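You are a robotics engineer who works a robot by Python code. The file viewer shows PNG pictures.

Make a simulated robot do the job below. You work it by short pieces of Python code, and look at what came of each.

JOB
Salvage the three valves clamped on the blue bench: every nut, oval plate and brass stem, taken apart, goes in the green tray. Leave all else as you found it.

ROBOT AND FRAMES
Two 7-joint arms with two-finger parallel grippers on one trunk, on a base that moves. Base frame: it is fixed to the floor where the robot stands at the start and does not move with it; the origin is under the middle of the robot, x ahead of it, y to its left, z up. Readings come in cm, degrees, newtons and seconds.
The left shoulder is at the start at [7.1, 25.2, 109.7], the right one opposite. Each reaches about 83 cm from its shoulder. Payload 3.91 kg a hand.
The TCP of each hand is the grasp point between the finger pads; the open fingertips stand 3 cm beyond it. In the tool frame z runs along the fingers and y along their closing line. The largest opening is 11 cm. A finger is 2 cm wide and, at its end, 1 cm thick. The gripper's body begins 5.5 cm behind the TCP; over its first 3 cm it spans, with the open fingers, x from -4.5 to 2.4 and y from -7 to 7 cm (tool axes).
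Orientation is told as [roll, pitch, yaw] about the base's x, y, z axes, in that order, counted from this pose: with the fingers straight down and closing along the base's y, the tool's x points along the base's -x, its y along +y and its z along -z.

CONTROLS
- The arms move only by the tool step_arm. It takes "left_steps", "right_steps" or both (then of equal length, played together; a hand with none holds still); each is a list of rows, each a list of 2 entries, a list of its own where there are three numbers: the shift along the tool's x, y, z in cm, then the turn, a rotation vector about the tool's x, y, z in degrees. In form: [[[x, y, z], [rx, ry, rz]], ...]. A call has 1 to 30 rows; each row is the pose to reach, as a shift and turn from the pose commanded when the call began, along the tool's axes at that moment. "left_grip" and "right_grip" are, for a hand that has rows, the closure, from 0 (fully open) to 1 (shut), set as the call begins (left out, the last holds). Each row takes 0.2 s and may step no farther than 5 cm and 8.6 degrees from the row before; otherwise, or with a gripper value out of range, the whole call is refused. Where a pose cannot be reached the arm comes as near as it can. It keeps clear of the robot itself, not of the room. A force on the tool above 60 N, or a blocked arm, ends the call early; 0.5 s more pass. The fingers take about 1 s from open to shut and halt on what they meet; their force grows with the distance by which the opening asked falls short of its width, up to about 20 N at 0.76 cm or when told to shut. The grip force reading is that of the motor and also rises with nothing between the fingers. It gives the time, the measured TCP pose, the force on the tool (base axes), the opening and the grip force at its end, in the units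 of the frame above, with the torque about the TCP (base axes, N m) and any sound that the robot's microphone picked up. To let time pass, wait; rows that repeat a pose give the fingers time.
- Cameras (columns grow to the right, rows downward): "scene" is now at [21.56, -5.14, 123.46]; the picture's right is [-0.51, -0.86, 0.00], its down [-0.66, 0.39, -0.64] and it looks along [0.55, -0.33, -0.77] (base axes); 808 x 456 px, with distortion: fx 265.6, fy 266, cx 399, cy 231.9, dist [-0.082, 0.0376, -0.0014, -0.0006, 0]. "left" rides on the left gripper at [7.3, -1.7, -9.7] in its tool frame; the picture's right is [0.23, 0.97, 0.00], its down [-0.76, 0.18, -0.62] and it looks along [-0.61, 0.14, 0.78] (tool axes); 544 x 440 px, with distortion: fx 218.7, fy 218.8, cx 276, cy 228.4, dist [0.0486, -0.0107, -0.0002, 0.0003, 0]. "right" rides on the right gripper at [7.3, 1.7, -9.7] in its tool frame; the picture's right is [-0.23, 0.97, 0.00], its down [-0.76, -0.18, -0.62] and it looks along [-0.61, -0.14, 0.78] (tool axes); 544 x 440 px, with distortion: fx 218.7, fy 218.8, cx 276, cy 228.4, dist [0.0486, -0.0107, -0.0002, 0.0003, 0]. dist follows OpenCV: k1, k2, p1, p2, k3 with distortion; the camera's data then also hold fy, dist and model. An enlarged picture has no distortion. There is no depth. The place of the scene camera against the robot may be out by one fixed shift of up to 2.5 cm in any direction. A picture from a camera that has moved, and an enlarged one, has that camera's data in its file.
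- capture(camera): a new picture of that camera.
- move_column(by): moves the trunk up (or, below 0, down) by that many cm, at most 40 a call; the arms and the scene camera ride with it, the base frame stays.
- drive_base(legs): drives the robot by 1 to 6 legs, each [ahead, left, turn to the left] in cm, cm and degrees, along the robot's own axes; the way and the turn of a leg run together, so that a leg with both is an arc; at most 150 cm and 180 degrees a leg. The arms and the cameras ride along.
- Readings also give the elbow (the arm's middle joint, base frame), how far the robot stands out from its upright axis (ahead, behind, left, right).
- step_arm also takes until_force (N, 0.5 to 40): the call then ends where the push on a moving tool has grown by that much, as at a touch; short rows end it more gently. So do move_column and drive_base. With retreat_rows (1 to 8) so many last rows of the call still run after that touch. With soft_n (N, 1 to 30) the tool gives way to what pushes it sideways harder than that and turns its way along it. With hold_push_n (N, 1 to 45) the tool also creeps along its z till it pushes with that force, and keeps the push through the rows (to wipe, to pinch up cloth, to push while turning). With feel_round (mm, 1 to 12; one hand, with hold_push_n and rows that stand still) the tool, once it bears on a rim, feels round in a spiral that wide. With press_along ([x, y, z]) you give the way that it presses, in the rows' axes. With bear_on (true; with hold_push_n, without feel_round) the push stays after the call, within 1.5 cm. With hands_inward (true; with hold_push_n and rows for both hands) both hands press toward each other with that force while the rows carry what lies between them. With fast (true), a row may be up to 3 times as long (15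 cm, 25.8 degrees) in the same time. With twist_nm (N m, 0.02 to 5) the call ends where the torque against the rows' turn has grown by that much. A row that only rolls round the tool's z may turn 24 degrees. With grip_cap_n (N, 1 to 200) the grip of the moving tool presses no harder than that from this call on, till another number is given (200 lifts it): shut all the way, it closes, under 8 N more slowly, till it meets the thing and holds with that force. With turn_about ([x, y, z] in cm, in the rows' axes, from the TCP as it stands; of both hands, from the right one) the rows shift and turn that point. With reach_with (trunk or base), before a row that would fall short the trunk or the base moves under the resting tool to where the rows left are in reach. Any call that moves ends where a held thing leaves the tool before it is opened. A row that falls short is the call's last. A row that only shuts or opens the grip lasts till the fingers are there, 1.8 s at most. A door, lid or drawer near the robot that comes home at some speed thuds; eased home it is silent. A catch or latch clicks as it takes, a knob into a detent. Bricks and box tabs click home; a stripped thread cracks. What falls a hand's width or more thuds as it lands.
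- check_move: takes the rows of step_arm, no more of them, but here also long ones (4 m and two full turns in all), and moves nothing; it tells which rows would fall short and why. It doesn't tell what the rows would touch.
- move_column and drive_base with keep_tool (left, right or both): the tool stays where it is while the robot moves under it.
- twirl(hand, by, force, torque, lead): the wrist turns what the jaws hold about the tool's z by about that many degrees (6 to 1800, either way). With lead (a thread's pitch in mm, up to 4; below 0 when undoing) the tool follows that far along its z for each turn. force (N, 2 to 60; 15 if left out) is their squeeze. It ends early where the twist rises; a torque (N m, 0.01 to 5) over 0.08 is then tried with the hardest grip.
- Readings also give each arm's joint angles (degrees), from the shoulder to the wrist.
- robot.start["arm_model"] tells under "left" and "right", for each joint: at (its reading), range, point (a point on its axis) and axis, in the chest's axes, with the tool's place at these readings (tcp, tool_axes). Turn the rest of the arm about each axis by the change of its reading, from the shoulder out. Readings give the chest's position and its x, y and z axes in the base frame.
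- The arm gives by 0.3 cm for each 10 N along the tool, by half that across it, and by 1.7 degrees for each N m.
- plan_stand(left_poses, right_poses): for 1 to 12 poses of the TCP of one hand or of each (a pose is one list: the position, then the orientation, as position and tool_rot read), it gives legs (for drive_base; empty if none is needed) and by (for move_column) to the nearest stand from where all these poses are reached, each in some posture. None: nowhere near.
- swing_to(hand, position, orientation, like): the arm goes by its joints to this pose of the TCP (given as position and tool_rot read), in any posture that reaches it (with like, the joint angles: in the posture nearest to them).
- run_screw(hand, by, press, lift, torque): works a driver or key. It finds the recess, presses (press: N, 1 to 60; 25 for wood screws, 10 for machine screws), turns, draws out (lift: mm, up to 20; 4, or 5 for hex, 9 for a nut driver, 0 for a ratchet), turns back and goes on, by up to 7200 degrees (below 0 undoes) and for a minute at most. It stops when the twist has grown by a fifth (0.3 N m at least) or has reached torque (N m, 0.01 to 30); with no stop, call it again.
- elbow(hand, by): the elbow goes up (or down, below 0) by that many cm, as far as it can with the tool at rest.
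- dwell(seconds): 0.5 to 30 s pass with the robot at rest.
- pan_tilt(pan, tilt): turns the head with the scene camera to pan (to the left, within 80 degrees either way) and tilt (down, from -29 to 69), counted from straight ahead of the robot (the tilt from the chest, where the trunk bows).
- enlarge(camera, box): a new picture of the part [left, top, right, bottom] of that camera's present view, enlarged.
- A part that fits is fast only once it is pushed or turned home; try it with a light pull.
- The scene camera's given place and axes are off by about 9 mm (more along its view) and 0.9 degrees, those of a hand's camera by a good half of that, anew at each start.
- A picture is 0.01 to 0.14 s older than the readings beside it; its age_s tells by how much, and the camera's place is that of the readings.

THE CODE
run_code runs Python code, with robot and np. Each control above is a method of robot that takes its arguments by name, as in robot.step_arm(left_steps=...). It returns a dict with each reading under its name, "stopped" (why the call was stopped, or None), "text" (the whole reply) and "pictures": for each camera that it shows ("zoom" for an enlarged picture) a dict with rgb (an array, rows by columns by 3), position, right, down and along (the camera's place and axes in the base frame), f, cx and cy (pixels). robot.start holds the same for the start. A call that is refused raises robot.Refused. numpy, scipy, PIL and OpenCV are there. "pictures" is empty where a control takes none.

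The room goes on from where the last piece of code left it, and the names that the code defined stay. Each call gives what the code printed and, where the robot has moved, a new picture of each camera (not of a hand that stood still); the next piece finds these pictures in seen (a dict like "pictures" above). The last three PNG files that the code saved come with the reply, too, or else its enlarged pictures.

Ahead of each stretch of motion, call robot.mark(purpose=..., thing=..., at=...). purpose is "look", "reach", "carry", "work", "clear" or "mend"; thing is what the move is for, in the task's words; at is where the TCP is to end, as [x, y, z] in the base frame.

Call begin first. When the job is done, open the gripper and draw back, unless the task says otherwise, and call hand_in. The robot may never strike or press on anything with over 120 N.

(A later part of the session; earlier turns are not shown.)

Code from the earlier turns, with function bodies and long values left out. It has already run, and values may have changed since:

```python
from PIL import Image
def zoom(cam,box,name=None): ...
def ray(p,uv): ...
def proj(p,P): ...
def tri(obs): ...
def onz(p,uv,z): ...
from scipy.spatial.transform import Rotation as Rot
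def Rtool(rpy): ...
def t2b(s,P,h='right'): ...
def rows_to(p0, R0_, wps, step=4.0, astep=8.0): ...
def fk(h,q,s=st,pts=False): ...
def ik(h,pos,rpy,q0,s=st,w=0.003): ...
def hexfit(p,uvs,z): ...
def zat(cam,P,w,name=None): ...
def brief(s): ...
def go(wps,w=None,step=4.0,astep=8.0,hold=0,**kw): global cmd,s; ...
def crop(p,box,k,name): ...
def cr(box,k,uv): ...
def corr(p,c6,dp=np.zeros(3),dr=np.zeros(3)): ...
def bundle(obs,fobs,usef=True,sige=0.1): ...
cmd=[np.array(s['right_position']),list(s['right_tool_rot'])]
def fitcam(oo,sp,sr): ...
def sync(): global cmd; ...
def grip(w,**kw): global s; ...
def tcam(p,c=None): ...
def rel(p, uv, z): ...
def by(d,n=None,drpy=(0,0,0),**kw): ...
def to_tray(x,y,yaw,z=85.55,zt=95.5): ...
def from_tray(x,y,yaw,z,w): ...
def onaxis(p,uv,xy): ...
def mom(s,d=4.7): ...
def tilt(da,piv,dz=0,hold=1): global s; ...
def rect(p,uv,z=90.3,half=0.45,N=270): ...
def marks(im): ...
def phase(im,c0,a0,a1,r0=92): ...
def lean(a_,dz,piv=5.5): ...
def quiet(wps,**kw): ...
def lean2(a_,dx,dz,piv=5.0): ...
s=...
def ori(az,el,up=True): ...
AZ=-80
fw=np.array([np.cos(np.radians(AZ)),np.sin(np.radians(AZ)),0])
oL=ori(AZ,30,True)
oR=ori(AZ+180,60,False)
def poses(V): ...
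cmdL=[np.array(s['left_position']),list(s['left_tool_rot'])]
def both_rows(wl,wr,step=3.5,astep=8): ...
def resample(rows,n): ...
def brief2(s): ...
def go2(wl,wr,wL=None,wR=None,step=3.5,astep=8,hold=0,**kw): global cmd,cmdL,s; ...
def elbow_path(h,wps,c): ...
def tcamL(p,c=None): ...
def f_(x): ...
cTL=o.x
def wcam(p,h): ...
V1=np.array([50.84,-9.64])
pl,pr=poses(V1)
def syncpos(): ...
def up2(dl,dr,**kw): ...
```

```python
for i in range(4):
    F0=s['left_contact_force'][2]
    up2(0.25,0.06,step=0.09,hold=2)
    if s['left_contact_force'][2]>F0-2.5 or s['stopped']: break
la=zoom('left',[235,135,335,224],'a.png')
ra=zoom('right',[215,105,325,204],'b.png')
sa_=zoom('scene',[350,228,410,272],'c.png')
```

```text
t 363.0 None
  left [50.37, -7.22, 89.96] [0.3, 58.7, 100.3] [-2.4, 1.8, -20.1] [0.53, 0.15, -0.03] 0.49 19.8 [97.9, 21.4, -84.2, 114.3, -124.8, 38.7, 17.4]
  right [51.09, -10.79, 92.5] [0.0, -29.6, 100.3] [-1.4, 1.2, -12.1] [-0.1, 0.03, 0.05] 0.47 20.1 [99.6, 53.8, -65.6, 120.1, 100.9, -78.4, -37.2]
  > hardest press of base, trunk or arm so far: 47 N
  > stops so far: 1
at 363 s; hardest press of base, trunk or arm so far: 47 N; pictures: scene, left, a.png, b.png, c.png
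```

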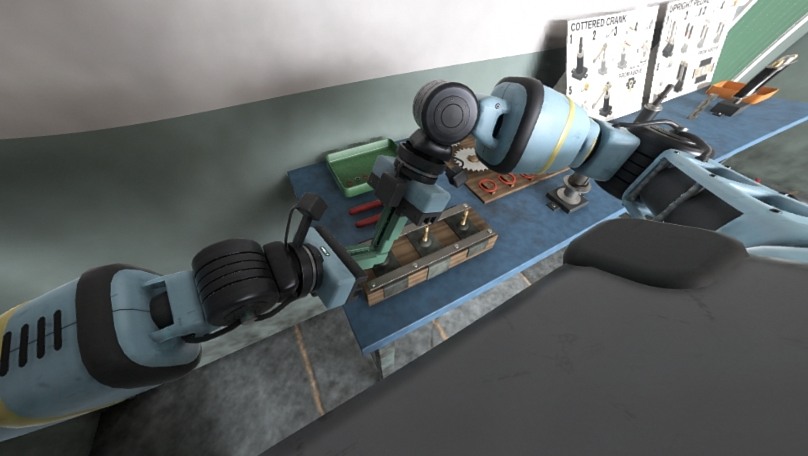

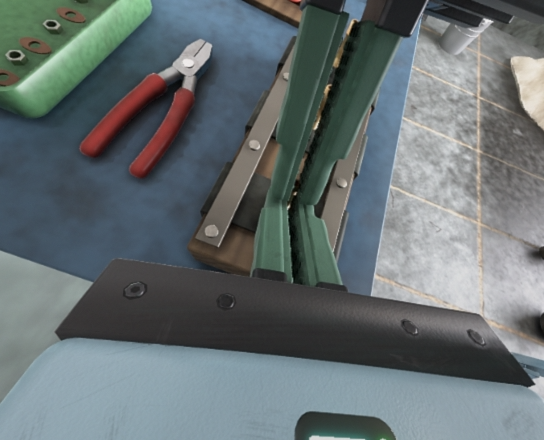

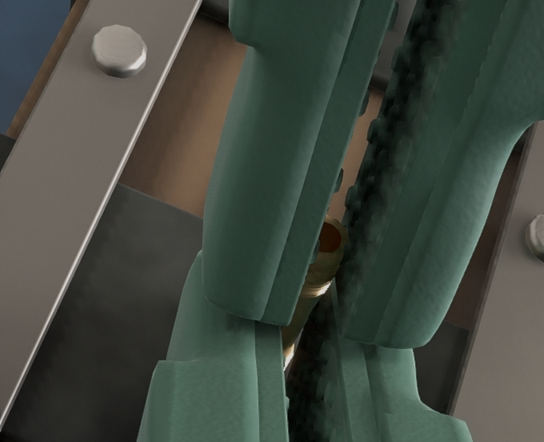

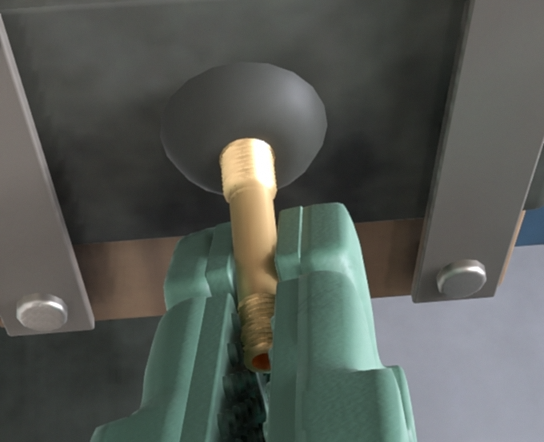

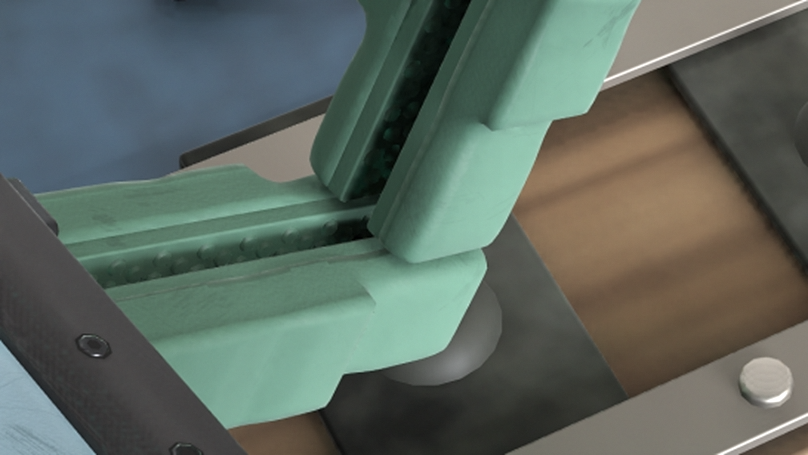

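```python
side=np.array([-fw[1],fw[0],0]);bL=cmdL[0].copy();bR=cmd[0].copy()
def q2(wl,wr,**kw):
    import io,contextlib
    with contextlib.redirect_stdout(io.StringIO()): go2(wl,wr,**kw)
    print(s['stopped'],'L',s['left_position'],s['left_contact_force'],s['left_width'],'R',s['right_position'],s['right_contact_force'],s['right_width'],[l for l in s['text'].split('\n') if not l.startswith(('left','right','time_s','trunk travel','robot x','stands out','chest','head pan','hardest','stops'))])
def pull(): return -(s['left_contact_force'][2]+s['right_contact_force'][2])
for i,k in enumerate((.7,-.7,.7,-.7)):
    q2([(bL+k*side+[0,0,.02*i],oL)],[(bR+k*1.15*side+[0,0,.04*i],oR)],step=.4,hold=1)
    if s['stopped'] or pull()<6 or s['right_width']<.3: break
ra0=zoom('right',[215,105,325,204],'a.png')
q2([(bL+[0,0,.02*i],oL)],[(bR+[0,0,.04*i+.1],oR)],step=.4,hold=1)
ra=zoom('right',[215,105,325,204],'b.png')
sa_=zoom('scene',[350,228,410,272],'c.png')
```

```text
None L [50.6, -7.11, 89.94] [-9.9, 2.5, -18.6] 0.5 R [51.35, -10.82, 92.63] [-14.1, -3.8, -10.4] 0.46 []
None L [50.17, -7.1, 90.15] [5.0, 2.7, -15.3] 0.46 R [50.82, -10.73, 92.61] [10.1, 1.8, -8.7] 0.47 []
None L [50.55, -7.15, 90.12] [-9.0, 0.3, -18.4] 0.5 R [51.26, -10.75, 92.51] [-12.8, -2.9, -8.8] 0.46 []
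None L [50.37, -7.14, 90.14] [5.0, 1.6, -14.7] 0.47 R [50.8, -10.78, 92.64] [8.8, 2.8, -10.3] 0.47 []
None L [50.46, -7.21, 90.13] [-1.9, 4.3, -15.1] 0.46 R [51.03, -10.78, 92.66] [-1.2, -1.9, -12.2] 0.47 []
at 369 s; hardest press of base, trunk or arm so far: 47 N; pictures: scene, left, a.png, b.png, c.png
```

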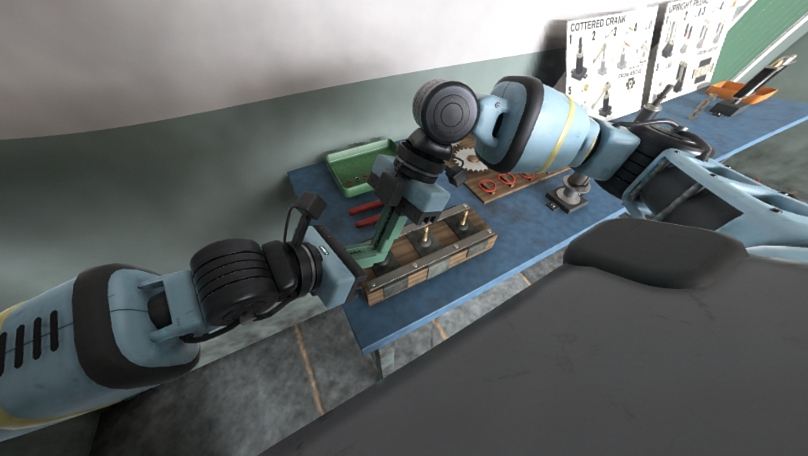

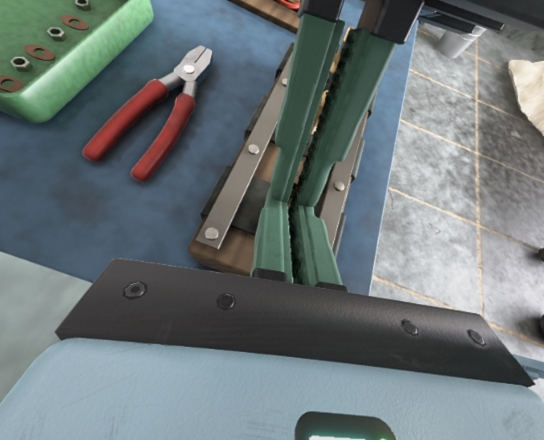

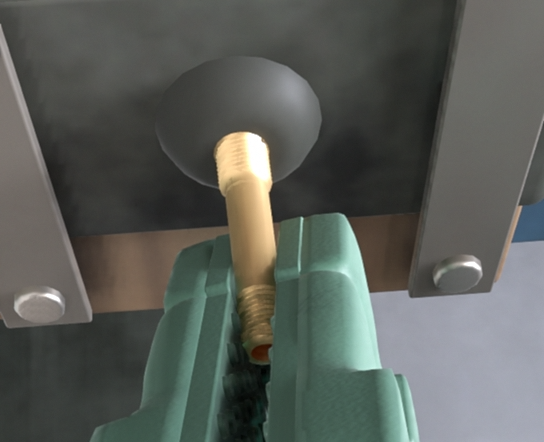

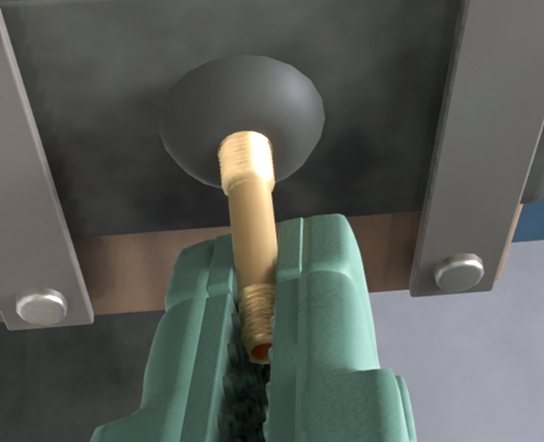

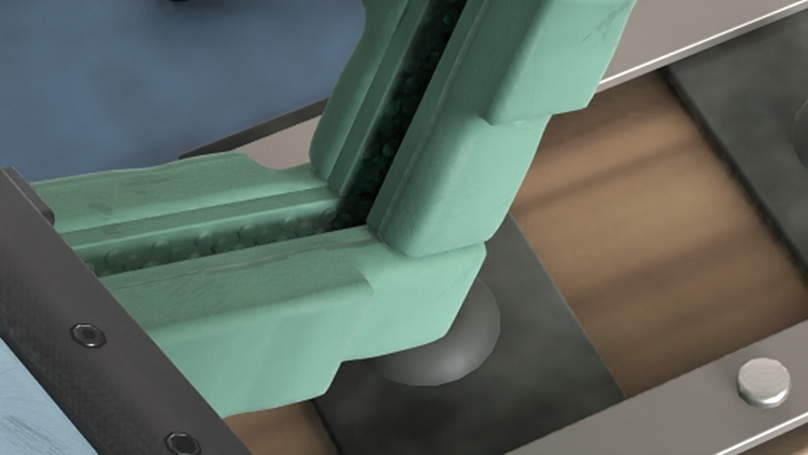

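```python
robot.mark(purpose='mend',thing='brass stem of the left valve',at=pr.tolist())
up2(-.55,-.45,step=.3)
go2([(cmdL[0],oL)],[(cmd[0],oR)],wL=1.4,wR=1.4)
la0=zoom('left',[270,155,330,215],'a.png');s0=s
syncpos()
go2([(pl+.3*fw,oL)],[(pr+[0,0,.15],oR)],step=.4)
go2([(cmdL[0],oL)],[(cmd[0],oR)],wL=0,wR=0)
def about(c,V,ang,dz=0):
    Rz=Rot.from_euler('z',ang,degrees=True).as_matrix();P=np.r_[V,0]
    return (P+Rz@(c[0]-P)+[0,0,dz],[c[1][0],c[1][1],c[1][2]+ang])
robot.mark(purpose='work',thing='brass stem of the left valve',at=about(cmd,V1,13)[0].tolist())
go2([about(cmdL,V1,13)],[about(cmd,V1,13)],astep=2.5,hold=2)
la=zoom('left',[270,155,330,215],'b.png')
sa_=zoom('scene',[350,228,410,272],'c.png')
```

```text
t 369.5 None
  left [50.46, -7.18, 90.1] [-0.1, 59.9, 99.7] [-1.5, 3.2, -4.6] [0.24, 0.14, -0.01] 0.46 19.7 [97.5, 21.7, -84.0, 114.4, -125.4, 37.7, 17.3]
  right [51.02, -10.76, 92.66] [-0.3, -29.6, 100.3] [-1.8, -2.1, -3.5] [-0.15, 0.07, 0.03] 0.47 19.9 [99.6, 53.8, -65.7, 119.9, 100.9, -78.4, -37.3]
  > hardest press of base, trunk or arm so far: 47 N
  > stops so far: 1
t 371.0 None
  left [50.42, -7.21, 90.14] [0.0, 59.9, 99.7] [-0.7, 0.3, -1.1] [0.04, 0.0, -0.02] 1.36 0.8 [97.5, 21.6, -83.9, 114.5, -125.3, 37.7, 17.2]
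  right [51.07, -10.76, 92.69] [-0.2, -29.9, 100.4] [1.2, -0.3, 0.5] [0.01, -0.01, -0.08] 1.35 0.2 [99.6, 53.8, -65.6, 119.8, 101.0, -78.3, -37.5]
  > hardest press of base, trunk or arm so far: 47 N
  > stops so far: 1
t 371.9 None
  left [50.46, -7.26, 89.26] [-0.2, 60.2, 99.7] [-0.2, 1.0, 4.9] [-0.12, 0.03, 0.03] 1.36 0.0 [96.2, 21.4, -84.3, 113.5, -126.2, 36.8, 16.5]
  right [50.9, -10.8, 92.0] [-0.1, -29.8, 100.4] [0.1, 0.0, -0.3] [0.01, 0.01, -0.02] 1.38 0.1 [98.8, 54.0, -65.9, 120.0, 100.4, -77.9, -37.8]
  > hardest press of base, trunk or arm so far: 47 N
  > stops so far: 1
t 372.5 None
  left [50.41, -7.23, 89.24] [-0.3, 60.6, 99.6] [-1.6, 1.2, 4.7] [-0.11, 0.07, -0.07] 0.55 20.5 [95.9, 21.6, -84.2, 113.6, -126.4, 36.3, 16.3]
  right [50.97, -10.81, 91.96] [-0.4, -29.7, 100.3] [2.7, 0.4, 0.1] [0.01, -0.03, 0.0] 0.49 19.6 [98.8, 54.0, -65.9, 120.0, 100.3, -77.8, -37.8]
  > hardest press of base, trunk or arm so far: 47 N
  > stops so far: 1
t 374.2 None
  left [49.96, -7.47, 89.25] [0.0, 60.6, 112.7] [-2.3, 0.1, 3.2] [-0.03, -0.02, -0.08] 0.54 19.4 [87.7, 18.7, -79.0, 119.3, -148.2, 50.7, 34.6]
  right [51.37, -10.72, 92.1] [-0.1, -29.7, 112.9] [2.0, -0.3, -0.2] [-0.02, 0.03, -0.01] 0.49 20.6 [99.4, 50.5, -65.7, 114.7, 104.5, -83.8, -51.0]
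  > hardest press of base, trunk or arm so far: 47 N
  > stops so far: 1
at 374 s; hardest press of base, trunk or arm so far: 47 N; pictures: scene, right, left, a.png, b.png, c.png
```

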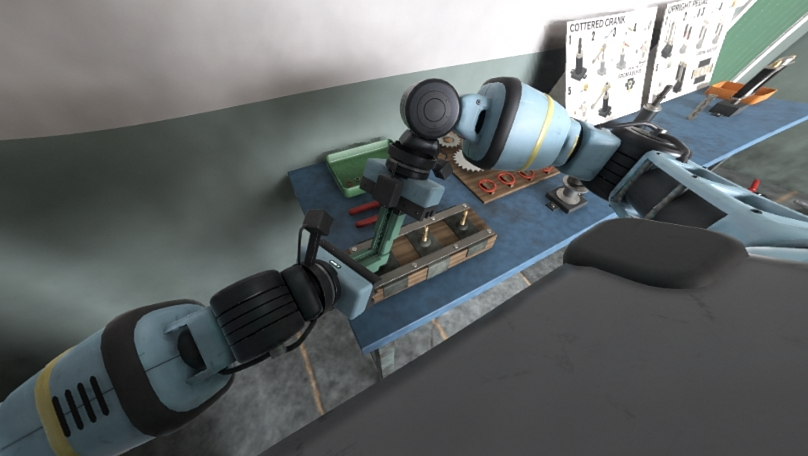

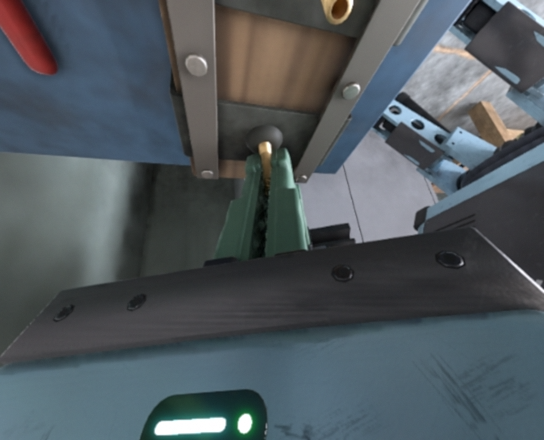

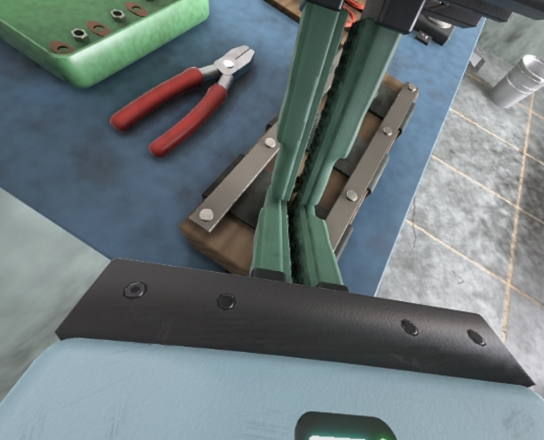

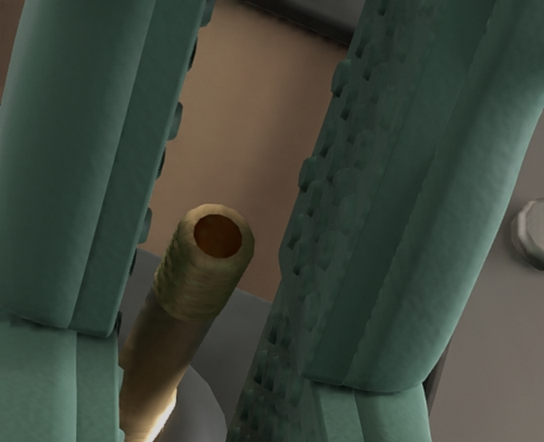

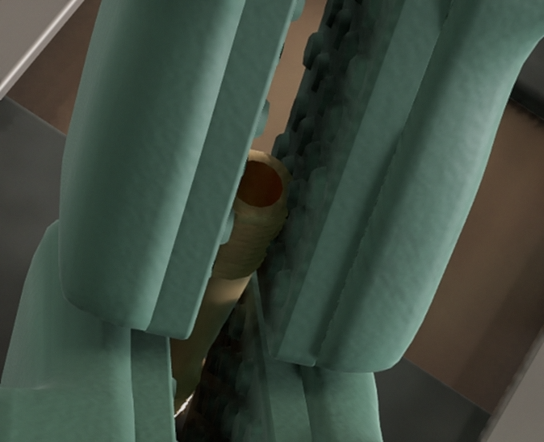

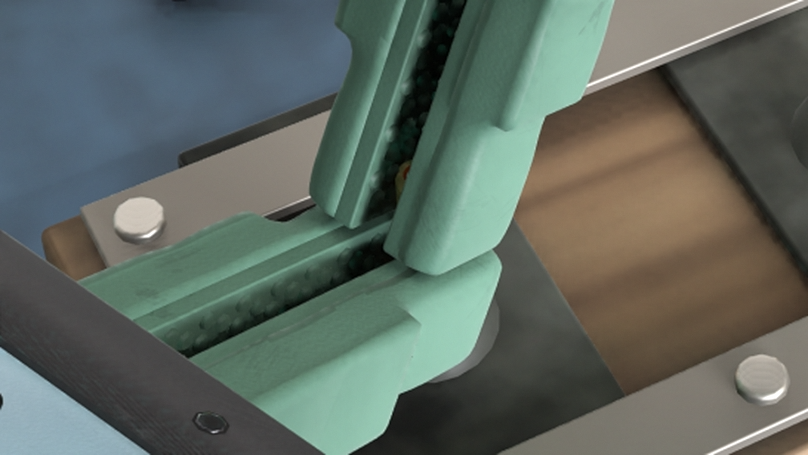

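```python
def boost(im): return (255*(im/255.)**.5).astype(np.uint8)
i0=boost(rect(corr(la0,cTL),(218,236),N=400));i1=boost(rect(corr(la,cTL),(258,183),N=400))
print(phase(i0,(200,200),0,360));print(phase(i1,(200,200),60,280))
Image.fromarray(np.hstack([marks(i0),marks(i1)])).save('a.png')
T=np.zeros(3)
for h in ('left','right'):
    r=(np.r_[V1,88]-s[h+'_position'])/100;T+=np.array(s[h+'_wrist_torque'])-np.cross(r,s[h+'_contact_force'])
print(T)
```

```text
[(12, np.float64(0.09), np.float64(-12.1), array([ 2.2, -1.6])), (14, np.float64(0.69), np.float64(-2.5), array([ 2.2, -1.6])), (16, np.float64(0.03), np.float64(-1.3), array([ 2.2, -1.6]))]
[(12, np.float64(0.57), np.float64(13.5), array([5.7, 5.4])), (14, np.float64(1.08), np.float64(-5.3), array([5.4, 5.5])), (16, np.float64(0.66), np.float64(3.8), array([5.5, 5.5]))]
[ 0.03  0.09 -0.02]
at 374 s; hardest press of base, trunk or arm so far: 47 N; pictures: a.png
```

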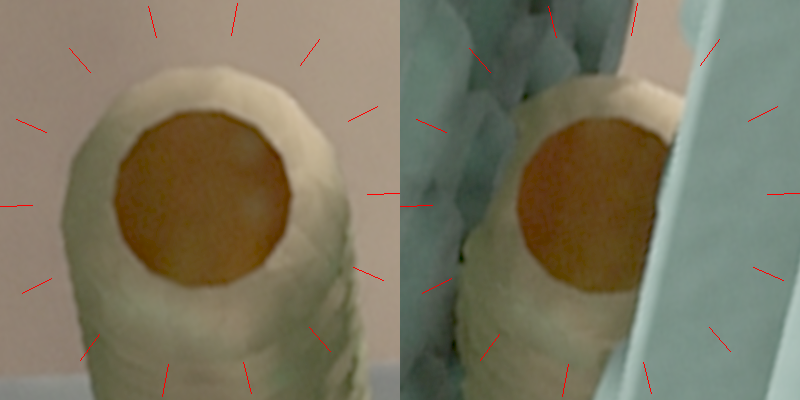

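```python
print(phase(i1,(208,206),80,290))
robot.mark(purpose='work',thing='brass stem of the left valve',at=(cmd[0]+[0,0,.6]).tolist())
oL2=cmdL[1];oR2=cmd[1];side=np.array([np.cos(np.radians(AZ+13+90)),np.sin(np.radians(AZ+13+90)),0])
bL=cmdL[0]+[0,0,1.0];bR=cmd[0]+[0,0,.5]
q2([(bL,oL2)],[(bR,oR2)],step=.2,hold=1)
if pull()>8:
  for i,k in enumerate((1.3,-1.4,1.6,-1.7)):
    q2([(bL+k*side+[0,0,.02*i],oL2)],[(bR+k*1.1*side+[0,0,.05*i],oR2)],step=.5,hold=1)
    if i==2: ra0=zoom('right',[215,105,325,204],'a.png')
    if s['stopped'] or pull()<4 or s['right_width']<.3: break
ra=zoom('right',[215,105,325,204],'b.png')
sa_=zoom('scene',[350,228,410,272],'c.png')
```

```text
[(12, np.float64(0.23), np.float64(14.9), array([-4.2, -1.1])), (14, np.float64(0.66), np.float64(-1.9), array([-4.2, -1. ])), (16, np.float64(0.05), np.float64(-2.0), array([-4.2, -1.1]))]
None L [49.88, -7.5, 89.14] [-3.9, 1.1, -11.9] 0.54 R [51.39, -10.71, 92.11] [-0.3, -0.3, -13.0] 0.49 []
None L [50.11, -7.43, 89.29] [-18.2, -3.2, -13.1] 0.57 R [51.52, -10.55, 92.12] [-21.6, -10.8, -12.3] 0.48 []
None L [49.79, -7.53, 89.29] [13.3, 6.1, -6.5] 0.57 R [51.12, -10.86, 92.12] [20.5, 11.8, -15.1] 0.48 []
None L [50.21, -7.38, 89.99] [-17.4, -5.2, -8.5] 0.58 R [51.61, -10.5, 92.67] [-27.5, -14.1, -4.7] 0.53 []
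None L [49.64, -7.65, 89.91] [14.4, 5.7, 1.1] 0.55 R [50.91, -10.83, 92.59] [24.9, 12.3, -6.8] 0.48 []
at 382 s; hardest press of base, trunk or arm so far: 47 N; pictures: scene, right, left, a.png, b.png, c.png
```

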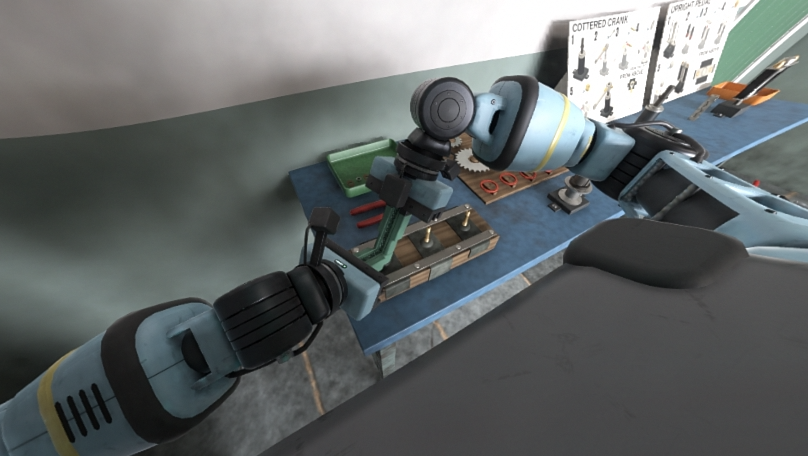

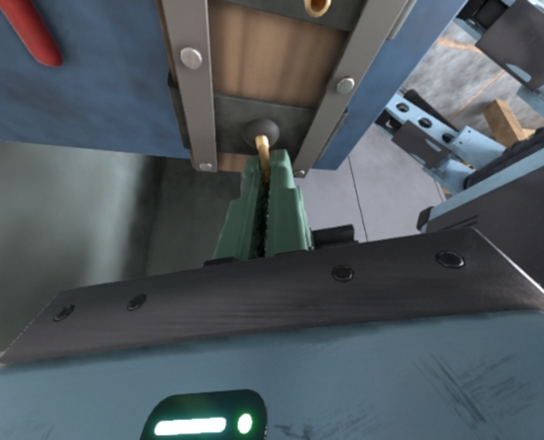

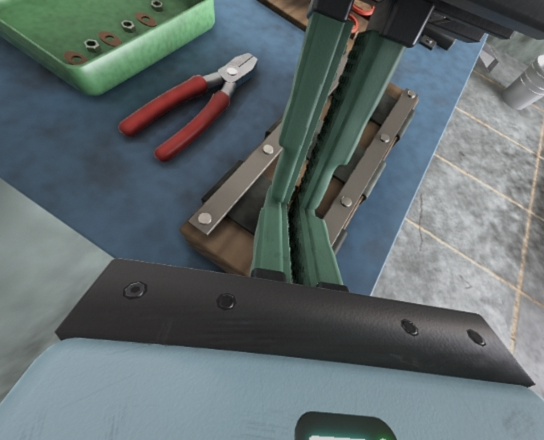

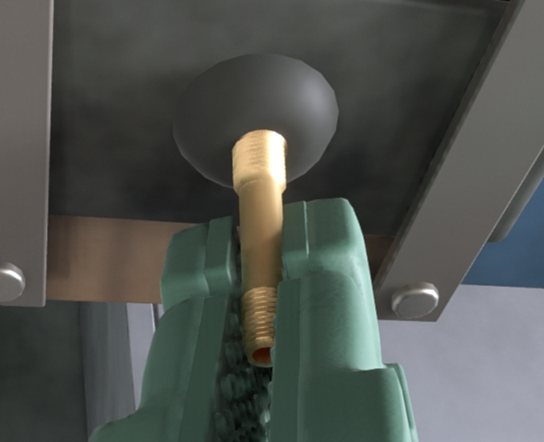

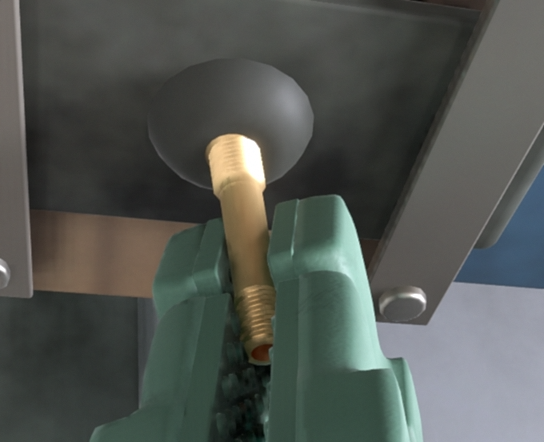

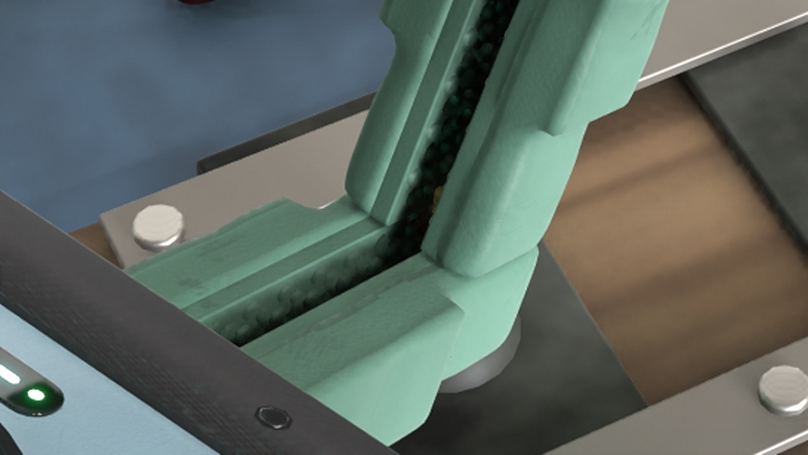

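```python
q2([(bL-.05*side+[0,0,.1],oL2)],[(bR+[0,0,.2],oR2)],step=.5)
q2([(bL-.05*side+[0,0,1.05],oL2)],[(bR+[0,0,.6],oR2)],step=.15,hold=2)
ra=zoom('right',[215,105,325,204],'b.png')
sa_=zoom('scene',[350,228,410,272],'c.png')
print(s['robot x, y, heading'])
```

```text
None L [49.9, -7.47, 89.9] [1.0, 0.7, -3.5] 0.47 R [51.27, -10.72, 92.7] [-1.2, 0.3, -5.0] 0.49 []
None L [49.94, -7.52, 90.28] [-2.1, 1.7, -21.4] 0.47 R [51.32, -10.63, 92.77] [-2.4, -0.7, -12.4] 0.49 []
[7.95, 4.85, -0.0]
at 385 s; hardest press of base, trunk or arm so far: 47 N; pictures: scene, right, left, b.png, c.png
```

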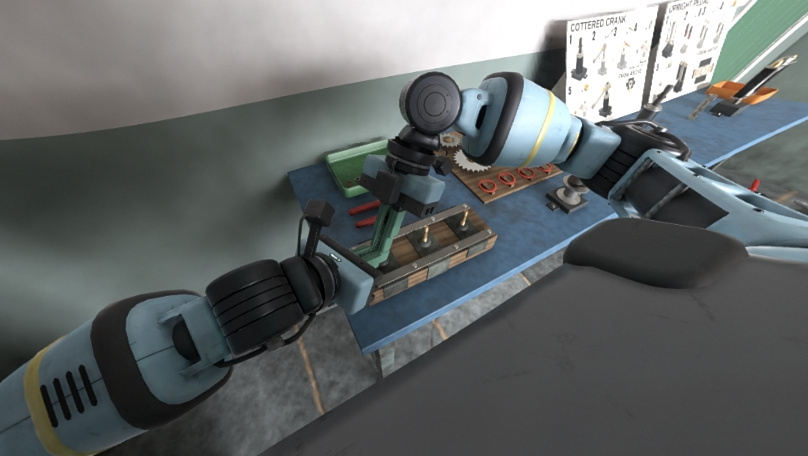

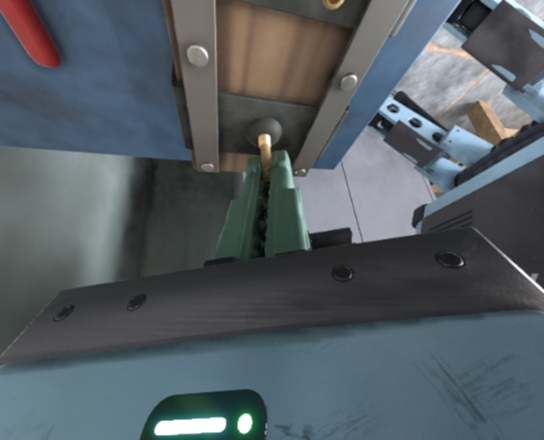

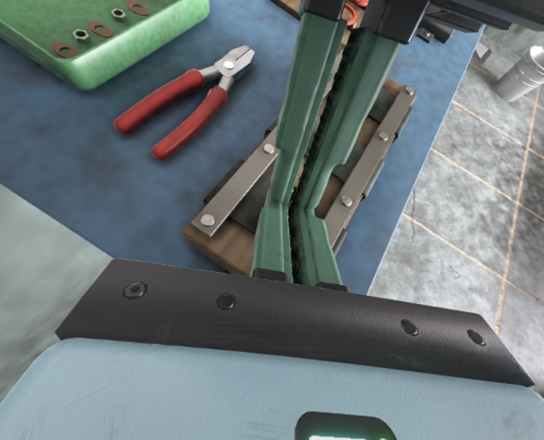

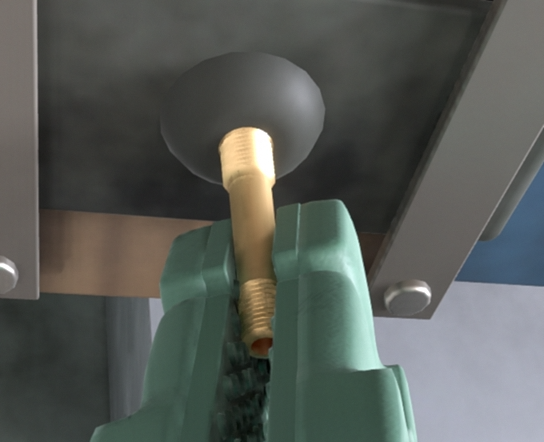

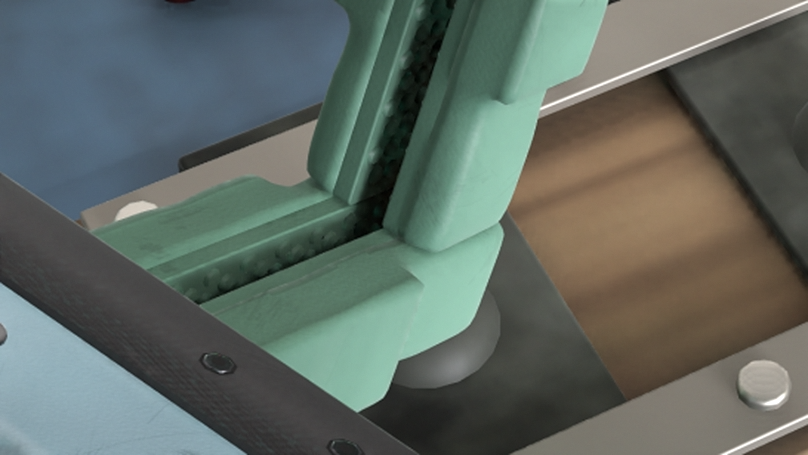

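```python
za=zoom('left',[205,40,265,95],'a.png')
zb=zoom('scene',[385,188,429,214],'b.png')
zc=zoom('scene',[400,205,510,290],'c.png')
```

```text
at 385 s; hardest press of base, trunk or arm so far: 47 N; pictures: a.png, b.png, c.png
```

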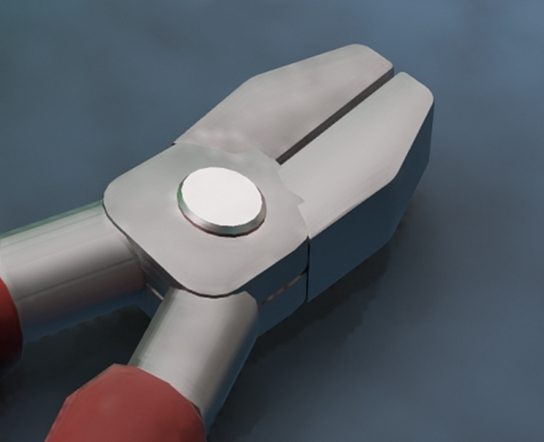

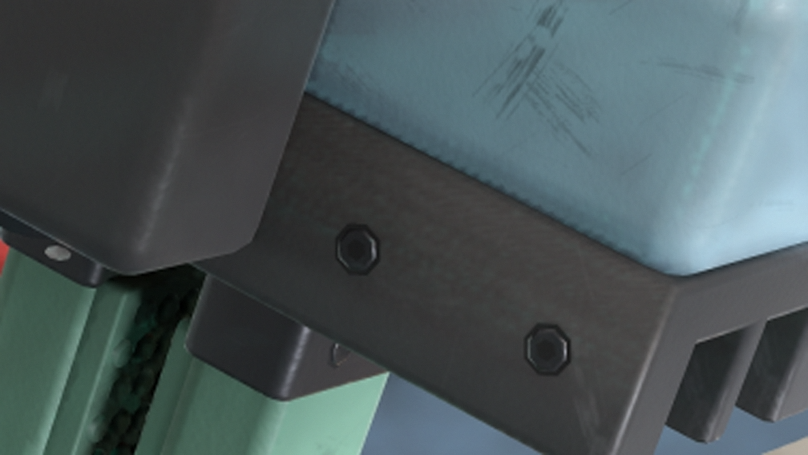

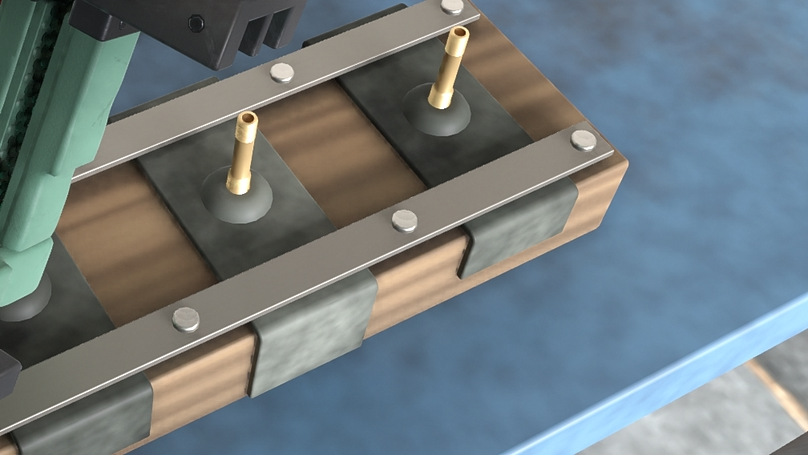

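```python
robot.mark(purpose='mend',thing='brass stem of the left valve',at=pl.tolist())
q2([(cmdL[0]+[0,0,-.85],oL2)],[(cmd[0]+[0,0,-.5],oR2)],step=.3)
q2([(cmdL[0],oL2)],[(cmd[0],oR2)],wL=1.4,wR=5.6)
def poses2(V,oL_,oR_):
    zl=Rtool(oL_)[:,2];zr=Rtool(oR_)[:,2];f_=np.r_[zl[:2],0]/np.linalg.norm(zl[:2])
    TL=np.r_[V,87.95]+.7*f_;TR=TL-3.7*zl+.6*zr
    return TL-3*zl,TR-3*zr,zl,zr
pl2,pr2,zl,zr=poses2(V1,oL2,oR2)
syncpos()
a_,b_=both_rows([(pl2,oL2)],[(pr2-2.2*zr,oR2),(pr2,oR2)],step=.8);print(robot.check_move(left_steps=a_,right_steps=b_)['text'])
q2([(pl2,oL2)],[(pr2-2.4*zr,oR2)],step=.7)
q2([(pl2,oL2)],None,wL=0)
la=zoom('left',[215,125,385,290],'a.png')
ra=zoom('right',[190,90,360,240],'b.png')
sa_=zoom('scene',[335,220,415,280],'c.png')
```

```text
None L [49.91, -7.48, 90.24] [-1.6, 3.1, -7.1] 0.47 R [51.28, -10.6, 92.78] [-2.5, -2.3, -1.9] 0.49 []
None L [49.91, -7.49, 90.24] [-0.6, 1.0, -0.8] 1.36 R [51.31, -10.77, 92.67] [0.7, -0.7, 0.0] 5.61 []
every row is in reach
None L [50.03, -7.88, 89.46] [0.6, -0.4, 0.8] 1.36 R [50.75, -9.51, 93.9] [-1.3, -0.5, 0.6] 5.61 []
None L [50.02, -7.84, 89.45] [-0.9, 0.1, 0.5] 0.56 R [50.65, -9.57, 93.9] [0.3, 0.7, 0.2] 5.61 []
at 389 s; hardest press of base, trunk or arm so far: 47 N; pictures: scene, right, left, a.png, b.png, c.png
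```

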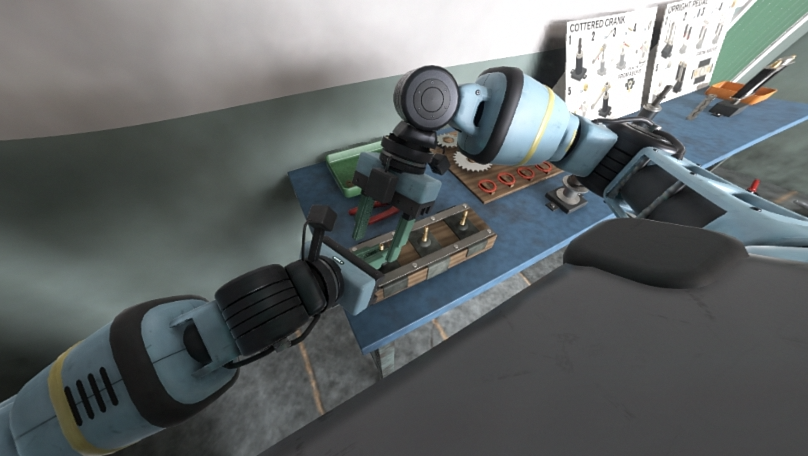

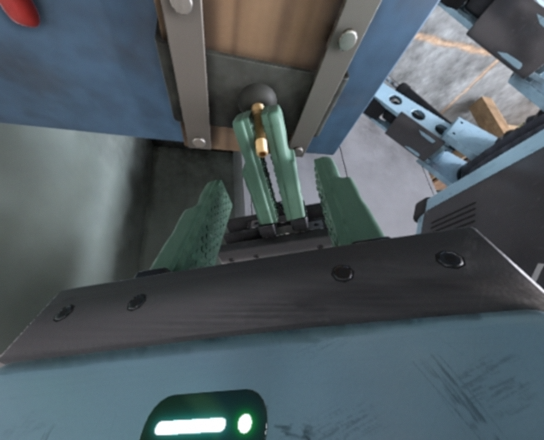

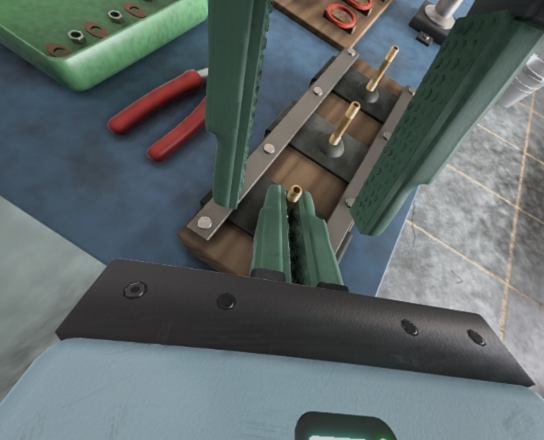

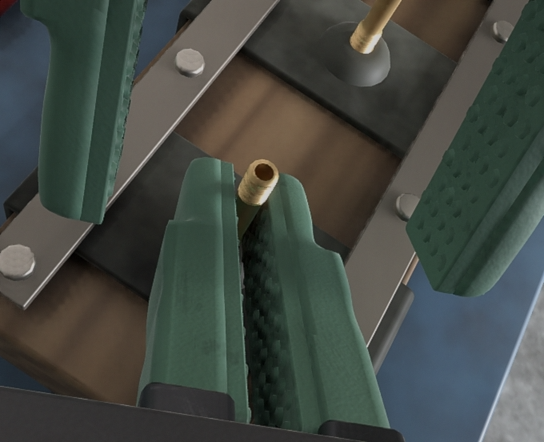

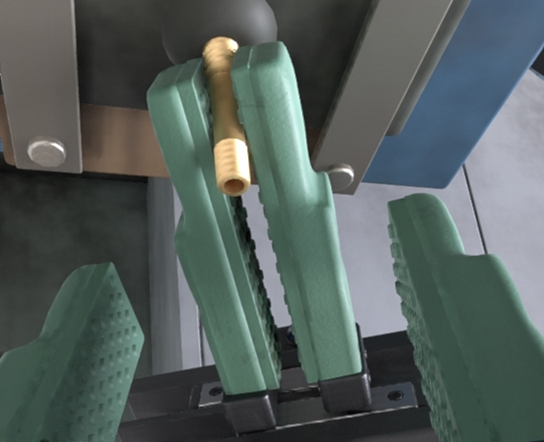

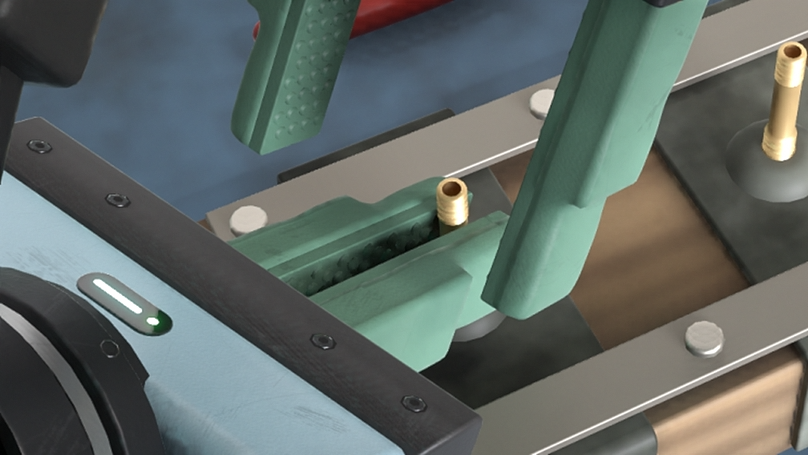

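```python
q2(None,[(pr2+.4*zl,oR2)],step=.6,until_force=6)
assert not s['stopped']
q2(None,[(cmd[0],oR2)],wR=0)
ra0=zoom('right',[190,90,360,240],'a.png')
assert s['right_width']>2
robot.mark(purpose='work',thing='brass stem of the left valve',at=(pl2+[0,0,2.5]).tolist())
def upq(dl,dr,**kw): q2([(cmdL[0]+[0,0,dl],cmdL[1])],[(cmd[0]+[0,0,dr],cmd[1])],**kw)
upq(1.0,.6,step=.2,hold=1)
for i in range(3):
    F0=pull()
    if F0<10: break
    upq(.35,.15,step=.12,hold=1)
    if pull()<F0+2: break
ra=zoom('right',[190,90,360,240],'b.png')
sa_=zoom('scene',[335,220,415,280],'c.png')
```

```text
None L [50.02, -7.84, 89.45] [-0.1, 0.1, 0.0] 0.55 R [50.49, -8.69, 91.7] [-0.6, -0.9, 0.0] 5.61 []
None L [50.02, -7.84, 89.45] [-0.1, 0.5, 0.3] 0.54 R [50.38, -8.53, 91.72] [-0.1, 0.0, 0.8] 3.32 []
None L [50.26, -8.07, 89.49] [-3.8, 1.5, -25.0] 0.55 R [50.52, -8.74, 91.78] [-1.6, -0.7, -13.1] 3.33 []
None L [50.11, -8.06, 90.06] [-1.0, -1.1, -26.8] 0.44 R [50.52, -8.79, 92.48] [-4.7, -0.5, -4.5] 3.2 []
at 398 s; hardest press of base, trunk or arm so far: 47 N; pictures: scene, right, left, a.png, b.png, c.png
```

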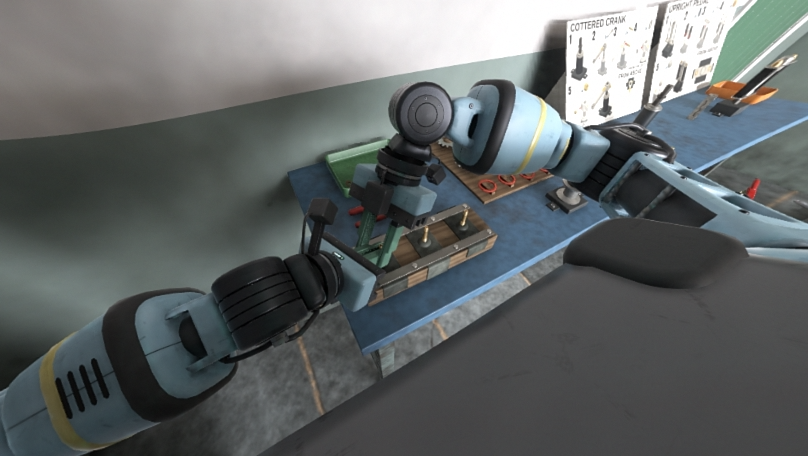

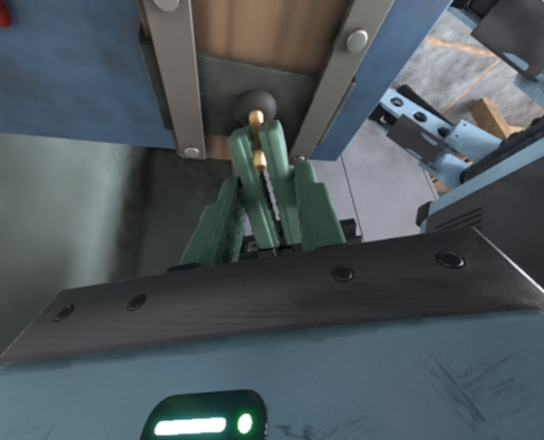

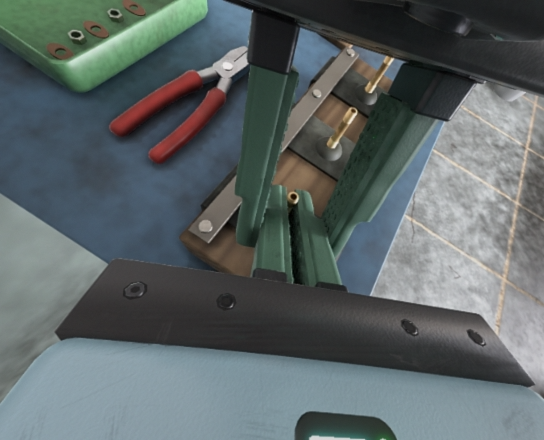

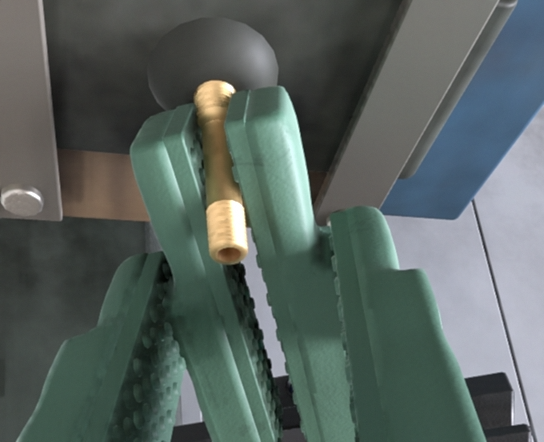

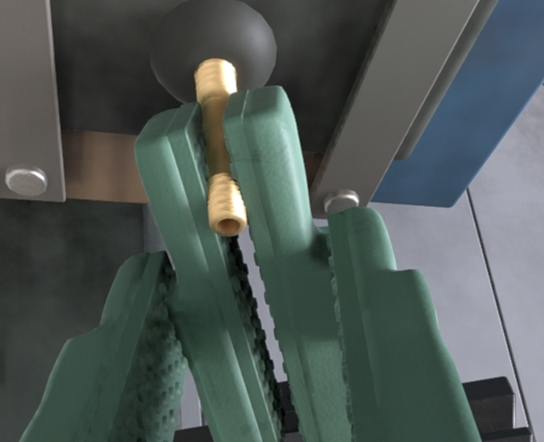

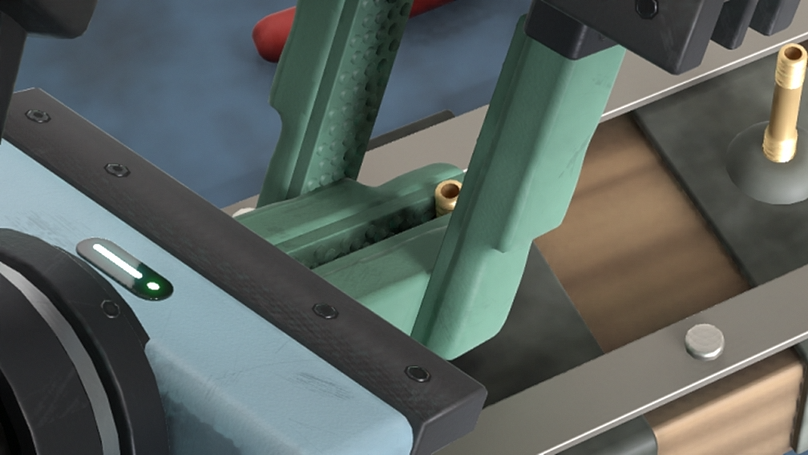

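```python
robot.mark(purpose='work',thing='brass stem of the left valve',at=pl2.tolist())
upq(-1.1,-.2,step=.3)
upq(-1.1,-.85,step=.2,hold=1)
ra0=zoom('right',[215,80,315,200],'a.png')
FL=s['left_contact_force'][2];FR=s['right_contact_force'][2]
q2([about(cmdL,V1,0,FL/24),about(cmdL,V1,-13,FL/24)],[about(cmd,V1,0,FR/24),about(cmd,V1,-13,FR/24)],astep=3,step=.5,hold=1)
la=zoom('left',[270,170,320,220],'b.png')
ra=zoom('right',[215,80,315,200],'c.png')
```

```text
None L [50.07, -8.01, 90.02] [1.8, -2.6, 4.2] 0.44 R [50.44, -8.67, 92.25] [-4.2, 0.5, -2.4] 3.2 []
None L [50.12, -7.9, 89.86] [2.1, 1.5, 17.7] 0.44 R [50.35, -8.57, 92.19] [-3.9, 0.5, 14.7] 3.21 []
None L [50.52, -7.85, 89.93] [1.1, -0.5, 6.5] 0.43 R [50.57, -8.76, 92.25] [1.3, 0.2, 2.5] 3.2 []
at 403 s; hardest press of base, trunk or arm so far: 47 N; pictures: scene, right, left, a.png, b.png, c.png
```

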